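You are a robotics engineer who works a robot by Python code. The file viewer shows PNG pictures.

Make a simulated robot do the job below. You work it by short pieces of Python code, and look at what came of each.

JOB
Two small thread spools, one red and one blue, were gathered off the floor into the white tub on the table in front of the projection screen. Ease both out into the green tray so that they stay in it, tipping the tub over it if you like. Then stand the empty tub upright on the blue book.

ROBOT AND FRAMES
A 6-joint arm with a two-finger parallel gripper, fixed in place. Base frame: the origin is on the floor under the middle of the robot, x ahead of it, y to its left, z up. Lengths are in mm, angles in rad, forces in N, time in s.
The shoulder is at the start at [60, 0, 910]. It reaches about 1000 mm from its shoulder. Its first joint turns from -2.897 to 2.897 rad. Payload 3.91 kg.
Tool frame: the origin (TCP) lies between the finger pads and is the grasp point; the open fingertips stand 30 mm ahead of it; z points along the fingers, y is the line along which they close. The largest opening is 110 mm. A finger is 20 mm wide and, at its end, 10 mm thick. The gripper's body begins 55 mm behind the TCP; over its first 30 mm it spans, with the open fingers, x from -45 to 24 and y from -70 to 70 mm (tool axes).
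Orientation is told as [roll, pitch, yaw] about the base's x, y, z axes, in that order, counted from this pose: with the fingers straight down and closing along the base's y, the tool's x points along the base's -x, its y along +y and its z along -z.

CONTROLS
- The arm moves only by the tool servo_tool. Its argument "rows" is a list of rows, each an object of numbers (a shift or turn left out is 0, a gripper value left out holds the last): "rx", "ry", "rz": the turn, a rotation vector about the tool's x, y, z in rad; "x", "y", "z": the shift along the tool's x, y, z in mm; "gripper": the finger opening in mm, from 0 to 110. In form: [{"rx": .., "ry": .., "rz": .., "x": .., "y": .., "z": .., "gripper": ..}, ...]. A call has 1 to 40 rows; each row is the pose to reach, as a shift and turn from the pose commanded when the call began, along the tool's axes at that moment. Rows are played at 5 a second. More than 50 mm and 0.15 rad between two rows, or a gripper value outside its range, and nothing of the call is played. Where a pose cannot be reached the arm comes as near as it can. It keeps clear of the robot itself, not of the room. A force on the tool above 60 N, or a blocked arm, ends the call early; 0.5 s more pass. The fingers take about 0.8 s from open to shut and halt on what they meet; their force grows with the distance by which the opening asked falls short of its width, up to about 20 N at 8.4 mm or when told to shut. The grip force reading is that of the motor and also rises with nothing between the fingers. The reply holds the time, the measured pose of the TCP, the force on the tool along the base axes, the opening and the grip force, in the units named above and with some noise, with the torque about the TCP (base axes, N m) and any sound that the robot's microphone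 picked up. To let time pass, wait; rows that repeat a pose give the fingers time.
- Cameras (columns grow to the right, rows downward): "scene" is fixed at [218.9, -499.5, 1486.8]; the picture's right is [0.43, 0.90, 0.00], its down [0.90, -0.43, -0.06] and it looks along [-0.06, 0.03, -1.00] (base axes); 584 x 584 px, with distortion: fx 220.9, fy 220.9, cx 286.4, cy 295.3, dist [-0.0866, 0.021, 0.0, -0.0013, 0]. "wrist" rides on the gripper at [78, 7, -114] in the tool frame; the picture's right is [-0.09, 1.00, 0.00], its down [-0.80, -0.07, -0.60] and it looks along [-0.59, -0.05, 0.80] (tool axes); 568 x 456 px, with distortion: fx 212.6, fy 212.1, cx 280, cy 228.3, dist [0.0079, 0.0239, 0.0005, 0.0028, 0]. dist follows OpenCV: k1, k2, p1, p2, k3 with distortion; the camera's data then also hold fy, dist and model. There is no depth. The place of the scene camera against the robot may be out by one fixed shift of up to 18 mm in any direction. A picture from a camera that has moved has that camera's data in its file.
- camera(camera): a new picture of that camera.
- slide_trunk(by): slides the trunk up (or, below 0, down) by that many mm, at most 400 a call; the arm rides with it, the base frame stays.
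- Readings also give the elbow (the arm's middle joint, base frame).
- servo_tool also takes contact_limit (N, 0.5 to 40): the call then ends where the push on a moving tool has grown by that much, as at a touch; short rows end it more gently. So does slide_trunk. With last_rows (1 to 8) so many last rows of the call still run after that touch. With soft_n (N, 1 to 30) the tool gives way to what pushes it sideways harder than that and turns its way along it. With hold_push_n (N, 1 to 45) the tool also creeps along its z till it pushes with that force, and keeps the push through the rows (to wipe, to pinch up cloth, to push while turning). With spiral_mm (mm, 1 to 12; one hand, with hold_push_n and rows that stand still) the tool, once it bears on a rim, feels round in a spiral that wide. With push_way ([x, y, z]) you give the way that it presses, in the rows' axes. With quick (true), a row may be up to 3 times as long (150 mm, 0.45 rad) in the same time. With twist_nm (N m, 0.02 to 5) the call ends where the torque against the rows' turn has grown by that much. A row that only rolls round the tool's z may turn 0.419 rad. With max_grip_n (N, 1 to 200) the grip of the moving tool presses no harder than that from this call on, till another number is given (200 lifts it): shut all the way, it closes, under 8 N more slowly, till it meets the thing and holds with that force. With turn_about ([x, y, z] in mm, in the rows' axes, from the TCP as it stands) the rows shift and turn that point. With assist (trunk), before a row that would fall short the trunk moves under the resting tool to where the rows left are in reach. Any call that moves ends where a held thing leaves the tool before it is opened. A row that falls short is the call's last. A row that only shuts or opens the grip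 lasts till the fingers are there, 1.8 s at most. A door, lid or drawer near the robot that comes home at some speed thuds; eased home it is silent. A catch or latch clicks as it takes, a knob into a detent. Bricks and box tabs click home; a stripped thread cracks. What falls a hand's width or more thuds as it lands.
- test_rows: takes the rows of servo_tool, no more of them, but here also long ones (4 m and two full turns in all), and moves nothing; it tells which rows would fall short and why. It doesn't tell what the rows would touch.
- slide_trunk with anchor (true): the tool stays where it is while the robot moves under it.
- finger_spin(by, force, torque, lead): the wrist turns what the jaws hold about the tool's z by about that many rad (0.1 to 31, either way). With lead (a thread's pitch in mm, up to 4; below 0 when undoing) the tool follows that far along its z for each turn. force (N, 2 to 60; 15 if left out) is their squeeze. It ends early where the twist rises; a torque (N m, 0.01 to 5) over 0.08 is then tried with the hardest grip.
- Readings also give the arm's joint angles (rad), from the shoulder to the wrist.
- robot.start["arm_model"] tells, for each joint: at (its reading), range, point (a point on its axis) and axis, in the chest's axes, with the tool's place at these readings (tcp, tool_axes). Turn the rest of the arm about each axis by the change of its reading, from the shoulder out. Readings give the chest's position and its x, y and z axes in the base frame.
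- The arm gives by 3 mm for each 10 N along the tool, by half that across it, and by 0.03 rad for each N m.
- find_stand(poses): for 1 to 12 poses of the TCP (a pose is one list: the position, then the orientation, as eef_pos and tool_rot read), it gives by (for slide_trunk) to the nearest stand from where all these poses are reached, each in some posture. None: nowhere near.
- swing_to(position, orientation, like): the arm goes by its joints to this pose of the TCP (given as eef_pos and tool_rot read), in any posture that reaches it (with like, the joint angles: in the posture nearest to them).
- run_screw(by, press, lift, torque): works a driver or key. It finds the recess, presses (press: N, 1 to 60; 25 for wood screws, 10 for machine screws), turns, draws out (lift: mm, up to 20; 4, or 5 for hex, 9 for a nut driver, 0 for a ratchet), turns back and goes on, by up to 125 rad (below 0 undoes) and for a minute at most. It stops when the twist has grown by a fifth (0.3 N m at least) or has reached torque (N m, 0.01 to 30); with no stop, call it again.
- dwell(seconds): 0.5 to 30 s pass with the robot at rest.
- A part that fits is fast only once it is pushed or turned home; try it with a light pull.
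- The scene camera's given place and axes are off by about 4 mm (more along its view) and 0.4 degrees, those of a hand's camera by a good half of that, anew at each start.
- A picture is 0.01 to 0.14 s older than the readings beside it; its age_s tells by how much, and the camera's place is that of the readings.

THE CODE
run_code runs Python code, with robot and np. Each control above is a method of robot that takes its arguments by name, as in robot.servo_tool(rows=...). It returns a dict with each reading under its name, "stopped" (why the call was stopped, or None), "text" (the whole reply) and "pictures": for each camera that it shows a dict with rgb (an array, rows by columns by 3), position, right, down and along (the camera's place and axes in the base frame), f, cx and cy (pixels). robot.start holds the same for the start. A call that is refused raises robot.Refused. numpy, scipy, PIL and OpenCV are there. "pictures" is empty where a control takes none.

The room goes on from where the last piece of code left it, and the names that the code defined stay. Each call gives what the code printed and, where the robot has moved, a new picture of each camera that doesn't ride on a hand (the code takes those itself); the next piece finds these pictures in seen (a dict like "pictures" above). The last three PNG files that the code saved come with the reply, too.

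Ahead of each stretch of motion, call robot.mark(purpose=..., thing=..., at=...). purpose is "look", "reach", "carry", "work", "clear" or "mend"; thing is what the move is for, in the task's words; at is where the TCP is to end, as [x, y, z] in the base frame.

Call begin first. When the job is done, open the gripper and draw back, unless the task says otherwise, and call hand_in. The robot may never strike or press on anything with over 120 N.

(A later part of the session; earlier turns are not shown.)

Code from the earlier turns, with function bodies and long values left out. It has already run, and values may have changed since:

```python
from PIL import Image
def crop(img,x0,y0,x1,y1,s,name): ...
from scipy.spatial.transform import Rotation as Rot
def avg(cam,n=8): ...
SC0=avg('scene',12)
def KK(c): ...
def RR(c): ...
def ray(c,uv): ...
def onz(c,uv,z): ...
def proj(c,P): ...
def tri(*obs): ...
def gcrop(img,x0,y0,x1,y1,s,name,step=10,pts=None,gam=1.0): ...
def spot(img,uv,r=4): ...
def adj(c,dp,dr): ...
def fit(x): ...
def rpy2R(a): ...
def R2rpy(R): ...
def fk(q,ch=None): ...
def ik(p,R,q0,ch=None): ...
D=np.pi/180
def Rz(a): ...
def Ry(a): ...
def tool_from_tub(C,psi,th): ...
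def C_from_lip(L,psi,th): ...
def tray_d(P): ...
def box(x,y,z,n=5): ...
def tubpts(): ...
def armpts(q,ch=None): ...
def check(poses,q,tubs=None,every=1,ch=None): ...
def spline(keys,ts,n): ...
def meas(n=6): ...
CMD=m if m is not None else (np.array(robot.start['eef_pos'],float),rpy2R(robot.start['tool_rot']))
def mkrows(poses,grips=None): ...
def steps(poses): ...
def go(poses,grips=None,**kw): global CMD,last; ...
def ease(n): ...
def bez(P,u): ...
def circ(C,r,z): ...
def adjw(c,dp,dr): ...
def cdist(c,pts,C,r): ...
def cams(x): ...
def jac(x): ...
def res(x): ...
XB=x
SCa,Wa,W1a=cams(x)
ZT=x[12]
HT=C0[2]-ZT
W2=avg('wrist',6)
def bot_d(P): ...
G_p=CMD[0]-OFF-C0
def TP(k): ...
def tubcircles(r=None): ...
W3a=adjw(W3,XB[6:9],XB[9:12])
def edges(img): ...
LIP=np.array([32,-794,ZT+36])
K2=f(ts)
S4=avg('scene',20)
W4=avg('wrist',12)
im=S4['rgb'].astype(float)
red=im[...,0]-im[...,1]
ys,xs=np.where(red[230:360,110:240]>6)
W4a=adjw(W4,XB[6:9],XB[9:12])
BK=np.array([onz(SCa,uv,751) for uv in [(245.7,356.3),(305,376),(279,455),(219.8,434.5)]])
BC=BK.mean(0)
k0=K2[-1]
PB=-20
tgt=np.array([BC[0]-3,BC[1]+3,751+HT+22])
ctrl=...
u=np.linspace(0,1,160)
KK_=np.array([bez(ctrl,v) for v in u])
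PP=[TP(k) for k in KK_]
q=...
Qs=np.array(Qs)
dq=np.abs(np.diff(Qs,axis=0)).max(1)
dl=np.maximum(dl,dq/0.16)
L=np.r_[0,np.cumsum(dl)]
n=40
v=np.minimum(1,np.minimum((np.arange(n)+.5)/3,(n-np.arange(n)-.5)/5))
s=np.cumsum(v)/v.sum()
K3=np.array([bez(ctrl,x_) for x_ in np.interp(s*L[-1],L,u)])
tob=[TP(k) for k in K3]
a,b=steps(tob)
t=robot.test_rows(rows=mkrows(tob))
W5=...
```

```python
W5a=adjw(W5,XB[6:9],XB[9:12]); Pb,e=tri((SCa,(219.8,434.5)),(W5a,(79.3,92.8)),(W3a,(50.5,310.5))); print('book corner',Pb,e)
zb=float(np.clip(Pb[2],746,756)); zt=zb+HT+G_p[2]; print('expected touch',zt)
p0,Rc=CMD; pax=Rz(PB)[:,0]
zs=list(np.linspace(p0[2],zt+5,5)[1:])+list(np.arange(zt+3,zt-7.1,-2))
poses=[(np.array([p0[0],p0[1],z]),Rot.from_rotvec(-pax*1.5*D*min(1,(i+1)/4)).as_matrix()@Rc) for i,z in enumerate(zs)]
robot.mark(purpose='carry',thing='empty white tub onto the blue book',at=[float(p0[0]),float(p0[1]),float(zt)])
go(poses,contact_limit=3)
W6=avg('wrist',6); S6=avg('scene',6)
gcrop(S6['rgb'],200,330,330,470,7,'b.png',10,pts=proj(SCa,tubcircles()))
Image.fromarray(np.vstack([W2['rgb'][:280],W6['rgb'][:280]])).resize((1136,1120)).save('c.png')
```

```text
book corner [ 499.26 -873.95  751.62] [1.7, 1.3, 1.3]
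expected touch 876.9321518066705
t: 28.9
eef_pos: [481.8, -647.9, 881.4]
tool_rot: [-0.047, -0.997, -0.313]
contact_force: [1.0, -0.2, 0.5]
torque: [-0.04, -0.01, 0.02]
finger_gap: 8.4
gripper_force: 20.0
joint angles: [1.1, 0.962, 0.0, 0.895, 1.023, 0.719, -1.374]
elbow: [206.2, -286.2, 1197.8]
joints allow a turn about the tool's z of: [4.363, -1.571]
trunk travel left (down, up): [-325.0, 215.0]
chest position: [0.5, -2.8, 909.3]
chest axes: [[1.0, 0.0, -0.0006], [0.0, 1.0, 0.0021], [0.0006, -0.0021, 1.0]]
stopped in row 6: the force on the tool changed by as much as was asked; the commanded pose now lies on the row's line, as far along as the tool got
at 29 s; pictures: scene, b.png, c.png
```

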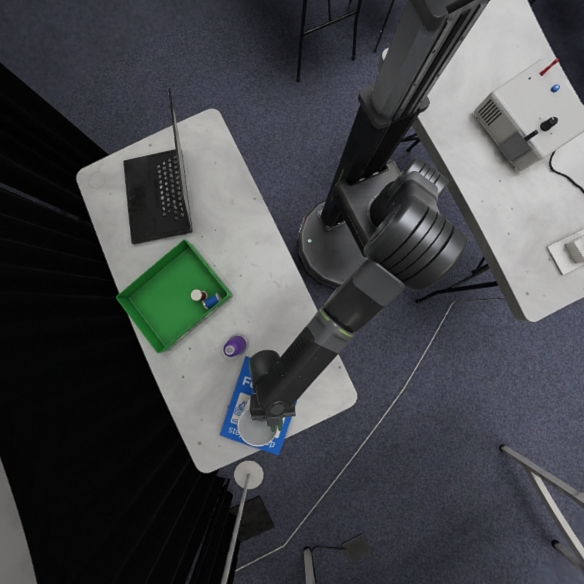

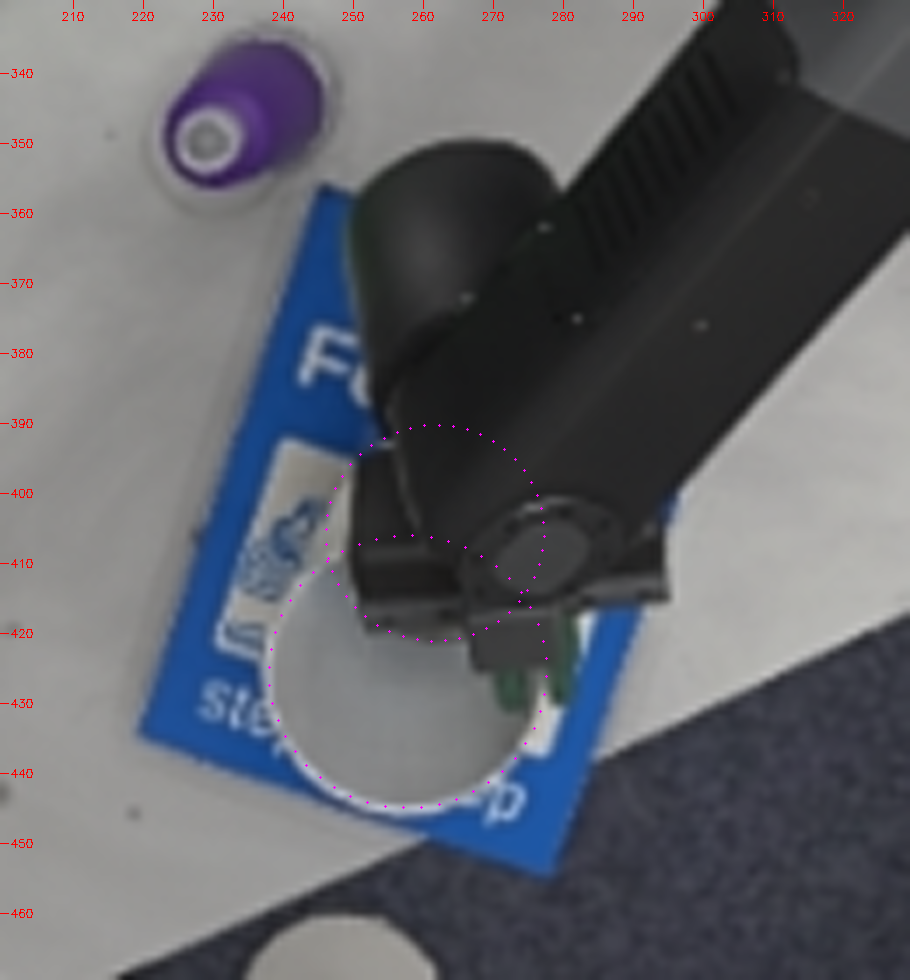

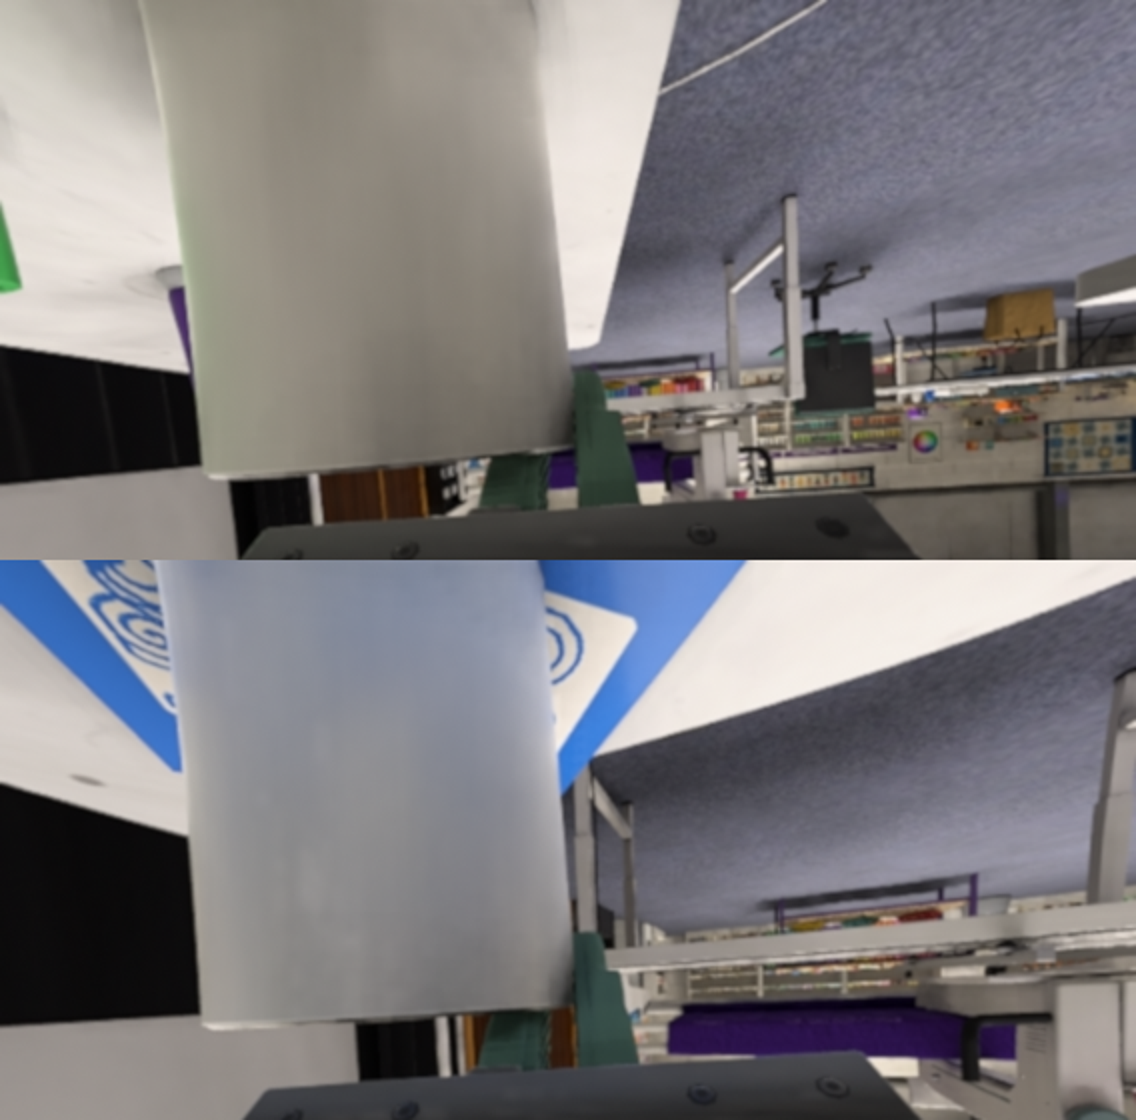

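```python
p0=np.array([poses[5][0][0],poses[5][0][1],last['eef_pos'][2]]); Rc=poses[5][1]; CMD=(p0,Rc)
back=-pax
P=[p0,p0+back*45+[0,0,40],p0+back*85+[0,0,85],p0+back*100+[0,30,160]]
U=ease(11); path=[bez(P,u) for u in U]
poses=[(p0,Rc)]+[(p,Rc) for p in path]
grips=[34]+[float(34+76*np.clip((p[2]-p0[2]-45)/70,0,1)) for p in path]
print(np.round(grips)); check(poses,np.array(last['joint angles']),None,3)
t=robot.test_rows(rows=mkrows(poses,grips)); print(t['text'])
if 'every row is in reach' in t['text']:
    robot.mark(purpose='clear',thing='white tub',at=[float(v) for v in path[-1]])
    go(poses,grips)
    W7=avg('wrist',6); S7=avg('scene',8)
    gcrop(W7['rgb'],0,0,568,456,2,'a.png',40)
    gcrop(S7['rgb'],100,200,340,470,4,'b.png',20)
    d=np.abs(S7['rgb'].astype(int)-SC0['rgb'].astype(int)).max(2)
    Image.fromarray(np.clip(d*4,0,255).astype(np.uint8)).resize((1168,1168)).save('c.png')
```

```text
[ 34.  34.  34.  34.  34.  46.  70.  95. 110. 110. 110. 110.]
 0 [ 481. -650.  881.] q[ 1.1   0.97  0.88  1.01  0.72 -1.36] e0 dq0.01 | hand tray224 bot63 lap470 | arm tray230 bot94 lap407
 3 [ 460. -642.  903.] q[ 1.12  0.91  0.93  1.01  0.75 -1.37] e0 dq0.03 | hand tray215 bot64 lap447 | arm tray230 bot107 lap389
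 6 [ 417. -621.  959.] q[ 1.17  0.77  1.02  0.98  0.81 -1.35] e0 dq0.05 | hand tray217 bot90 lap399 | arm tray253 bot149 lap360
 9 [ 391. -594. 1024.] q[ 1.19  0.64  1.07  0.93  0.88 -1.27] e0 dq0.04 | hand tray255 bot155 lap378 | arm tray305 bot214 lap357
11 [ 387. -586. 1041.] q[ 1.19  0.6   1.08  0.91  0.9  -1.24] e0 dq0.01 | hand tray268 bot174 lap378 | arm tray322 bot233 lap362
every row is in reach
t: 32.3
eef_pos: [388.1, -586.2, 1040.6]
tool_rot: [-0.058, -0.996, -0.304]
contact_force: [-0.1, -1.6, 0.3]
torque: [0.01, -0.01, 0.01]
finger_gap: 109.9
gripper_force: 0.0
joint angles: [1.189, 0.593, 0.0, 1.089, 0.911, 0.883, -1.246]
elbow: [134.6, -186.1, 1293.1]
joints allow a turn about the tool's z of: [4.189, -1.745]
trunk travel left (down, up): [-325.0, 215.0]
chest position: [0.2, -2.5, 909.3]
chest axes: [[1.0, 0.0, -0.0002], [0.0, 1.0, 0.0018], [0.0002, -0.0018, 1.0]]
at 32 s; pictures: scene, a.png, b.png, c.png
```

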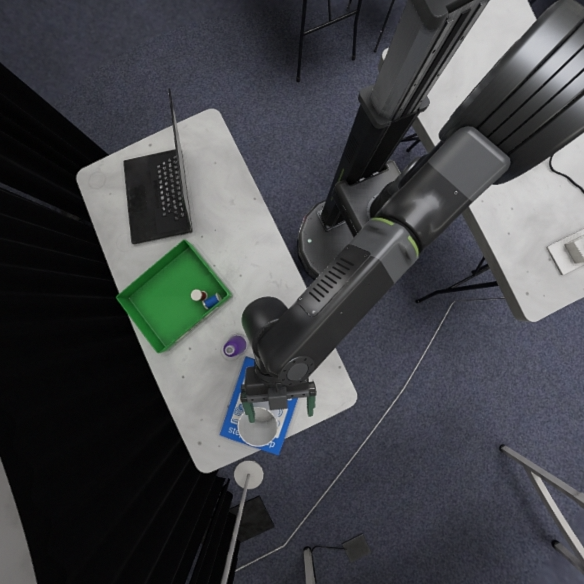

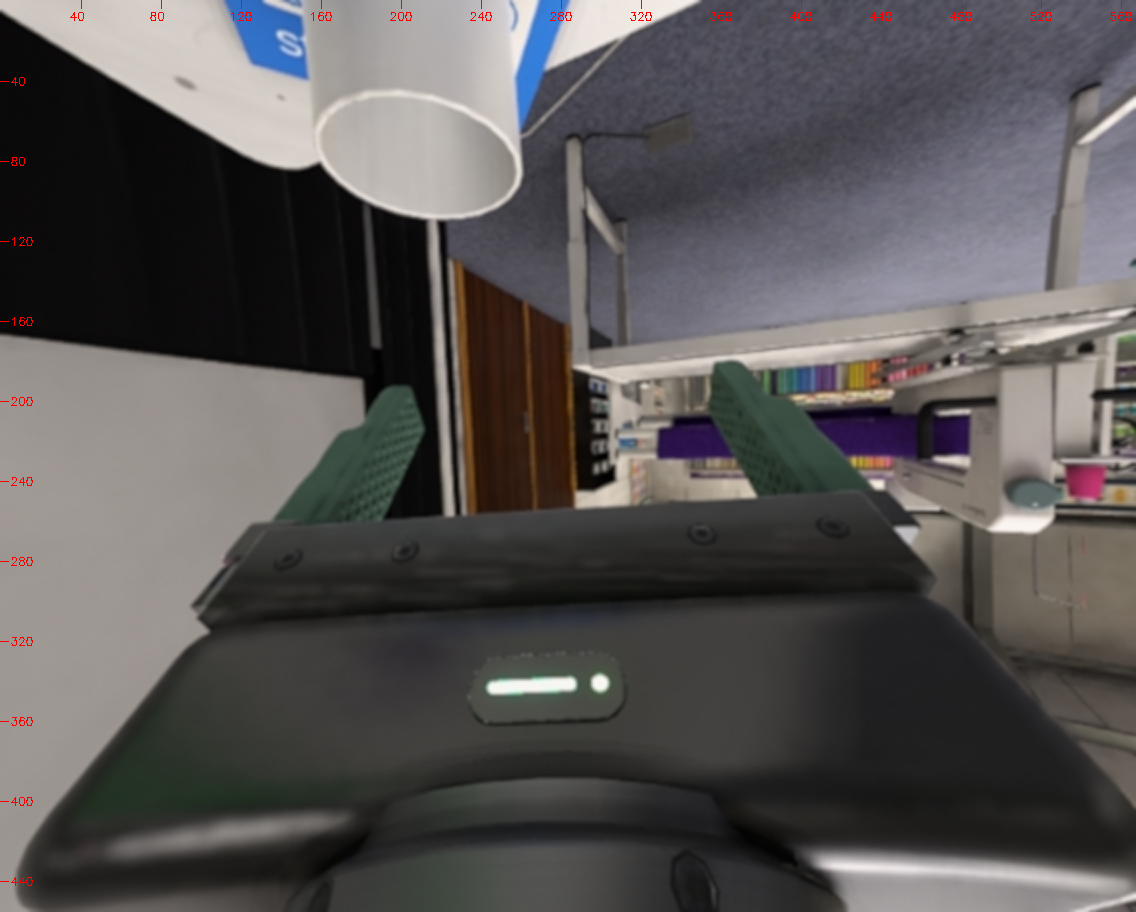

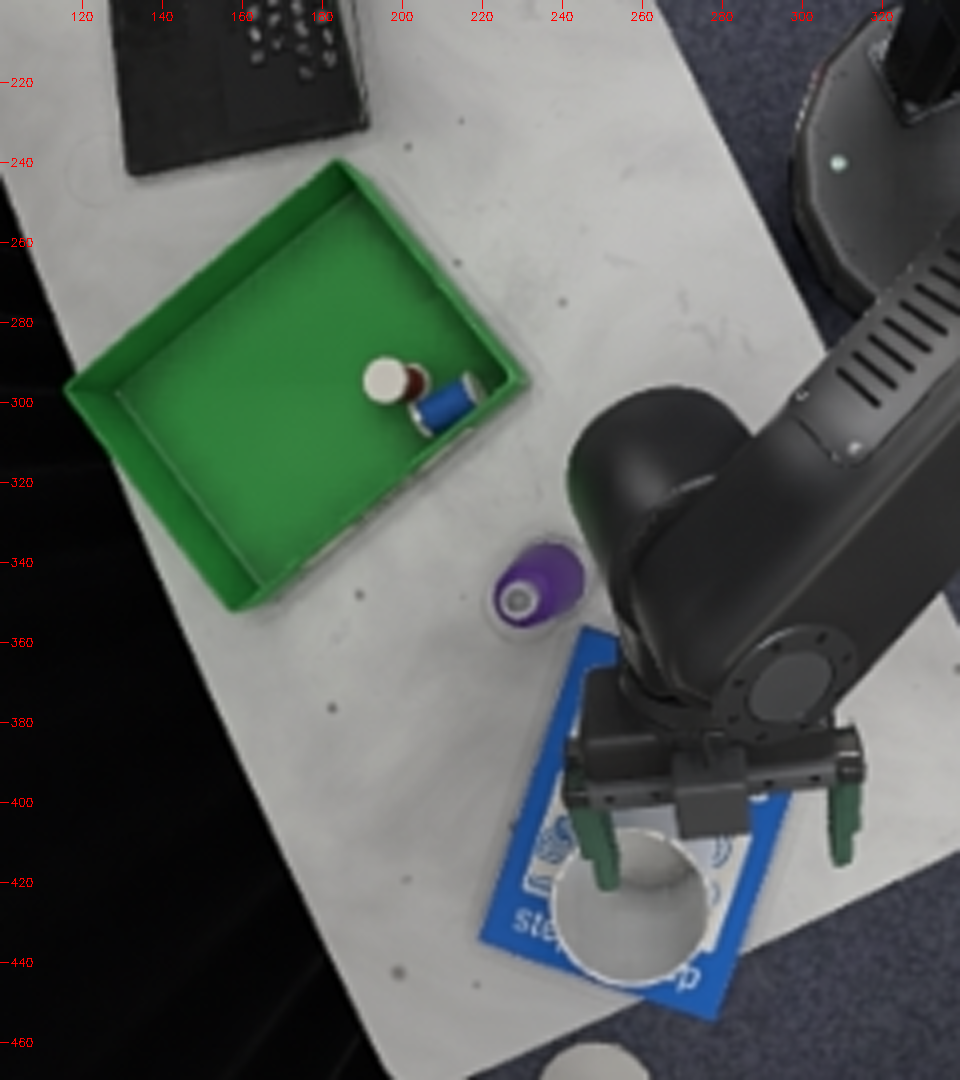

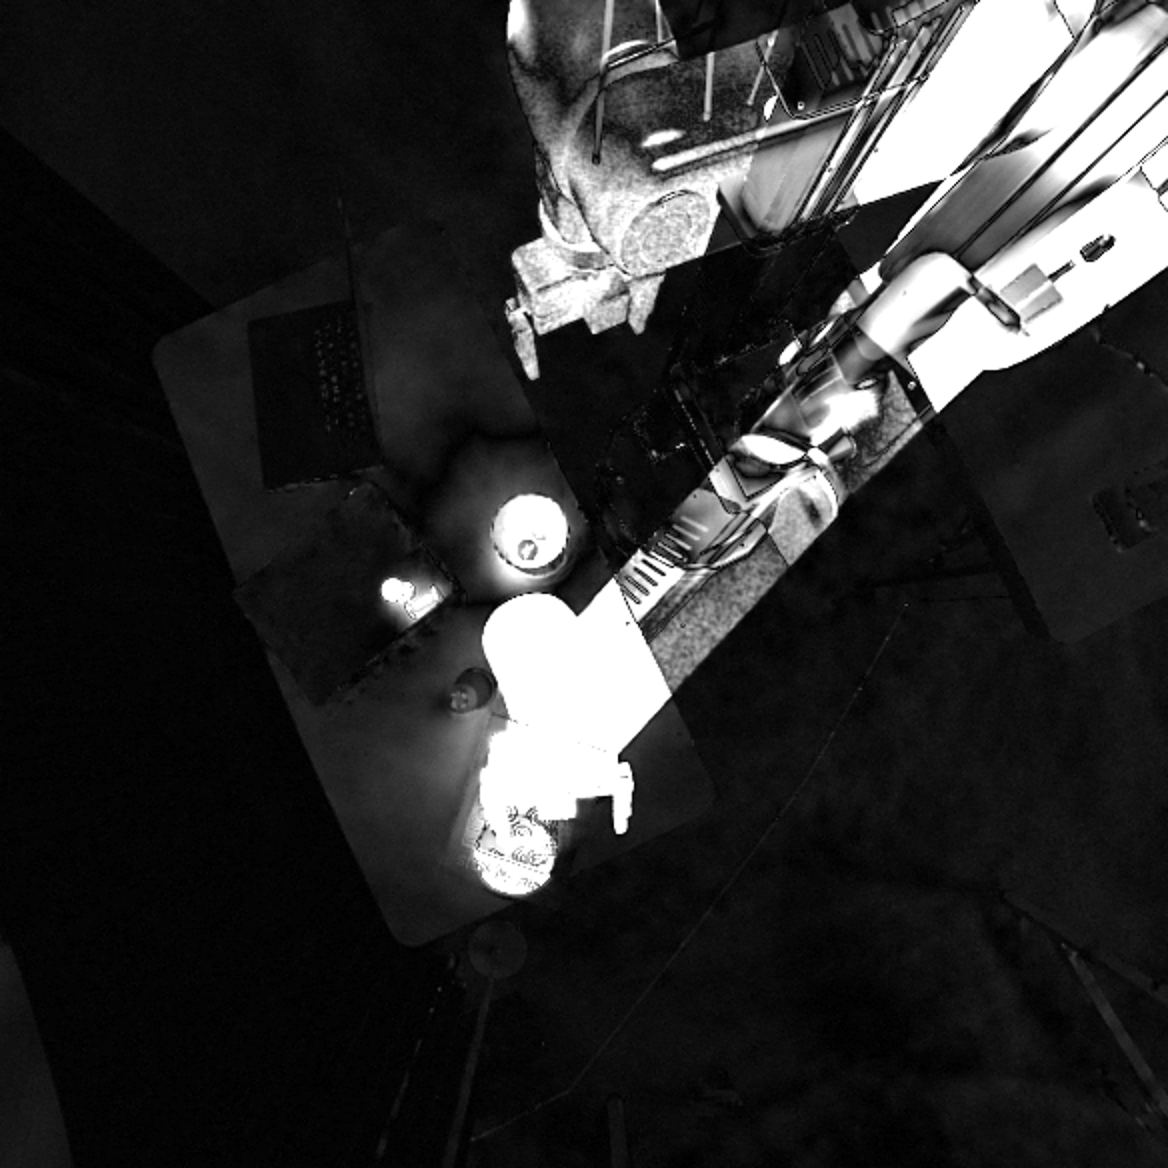

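Request:
hand_in()

```text
Handed in.
```

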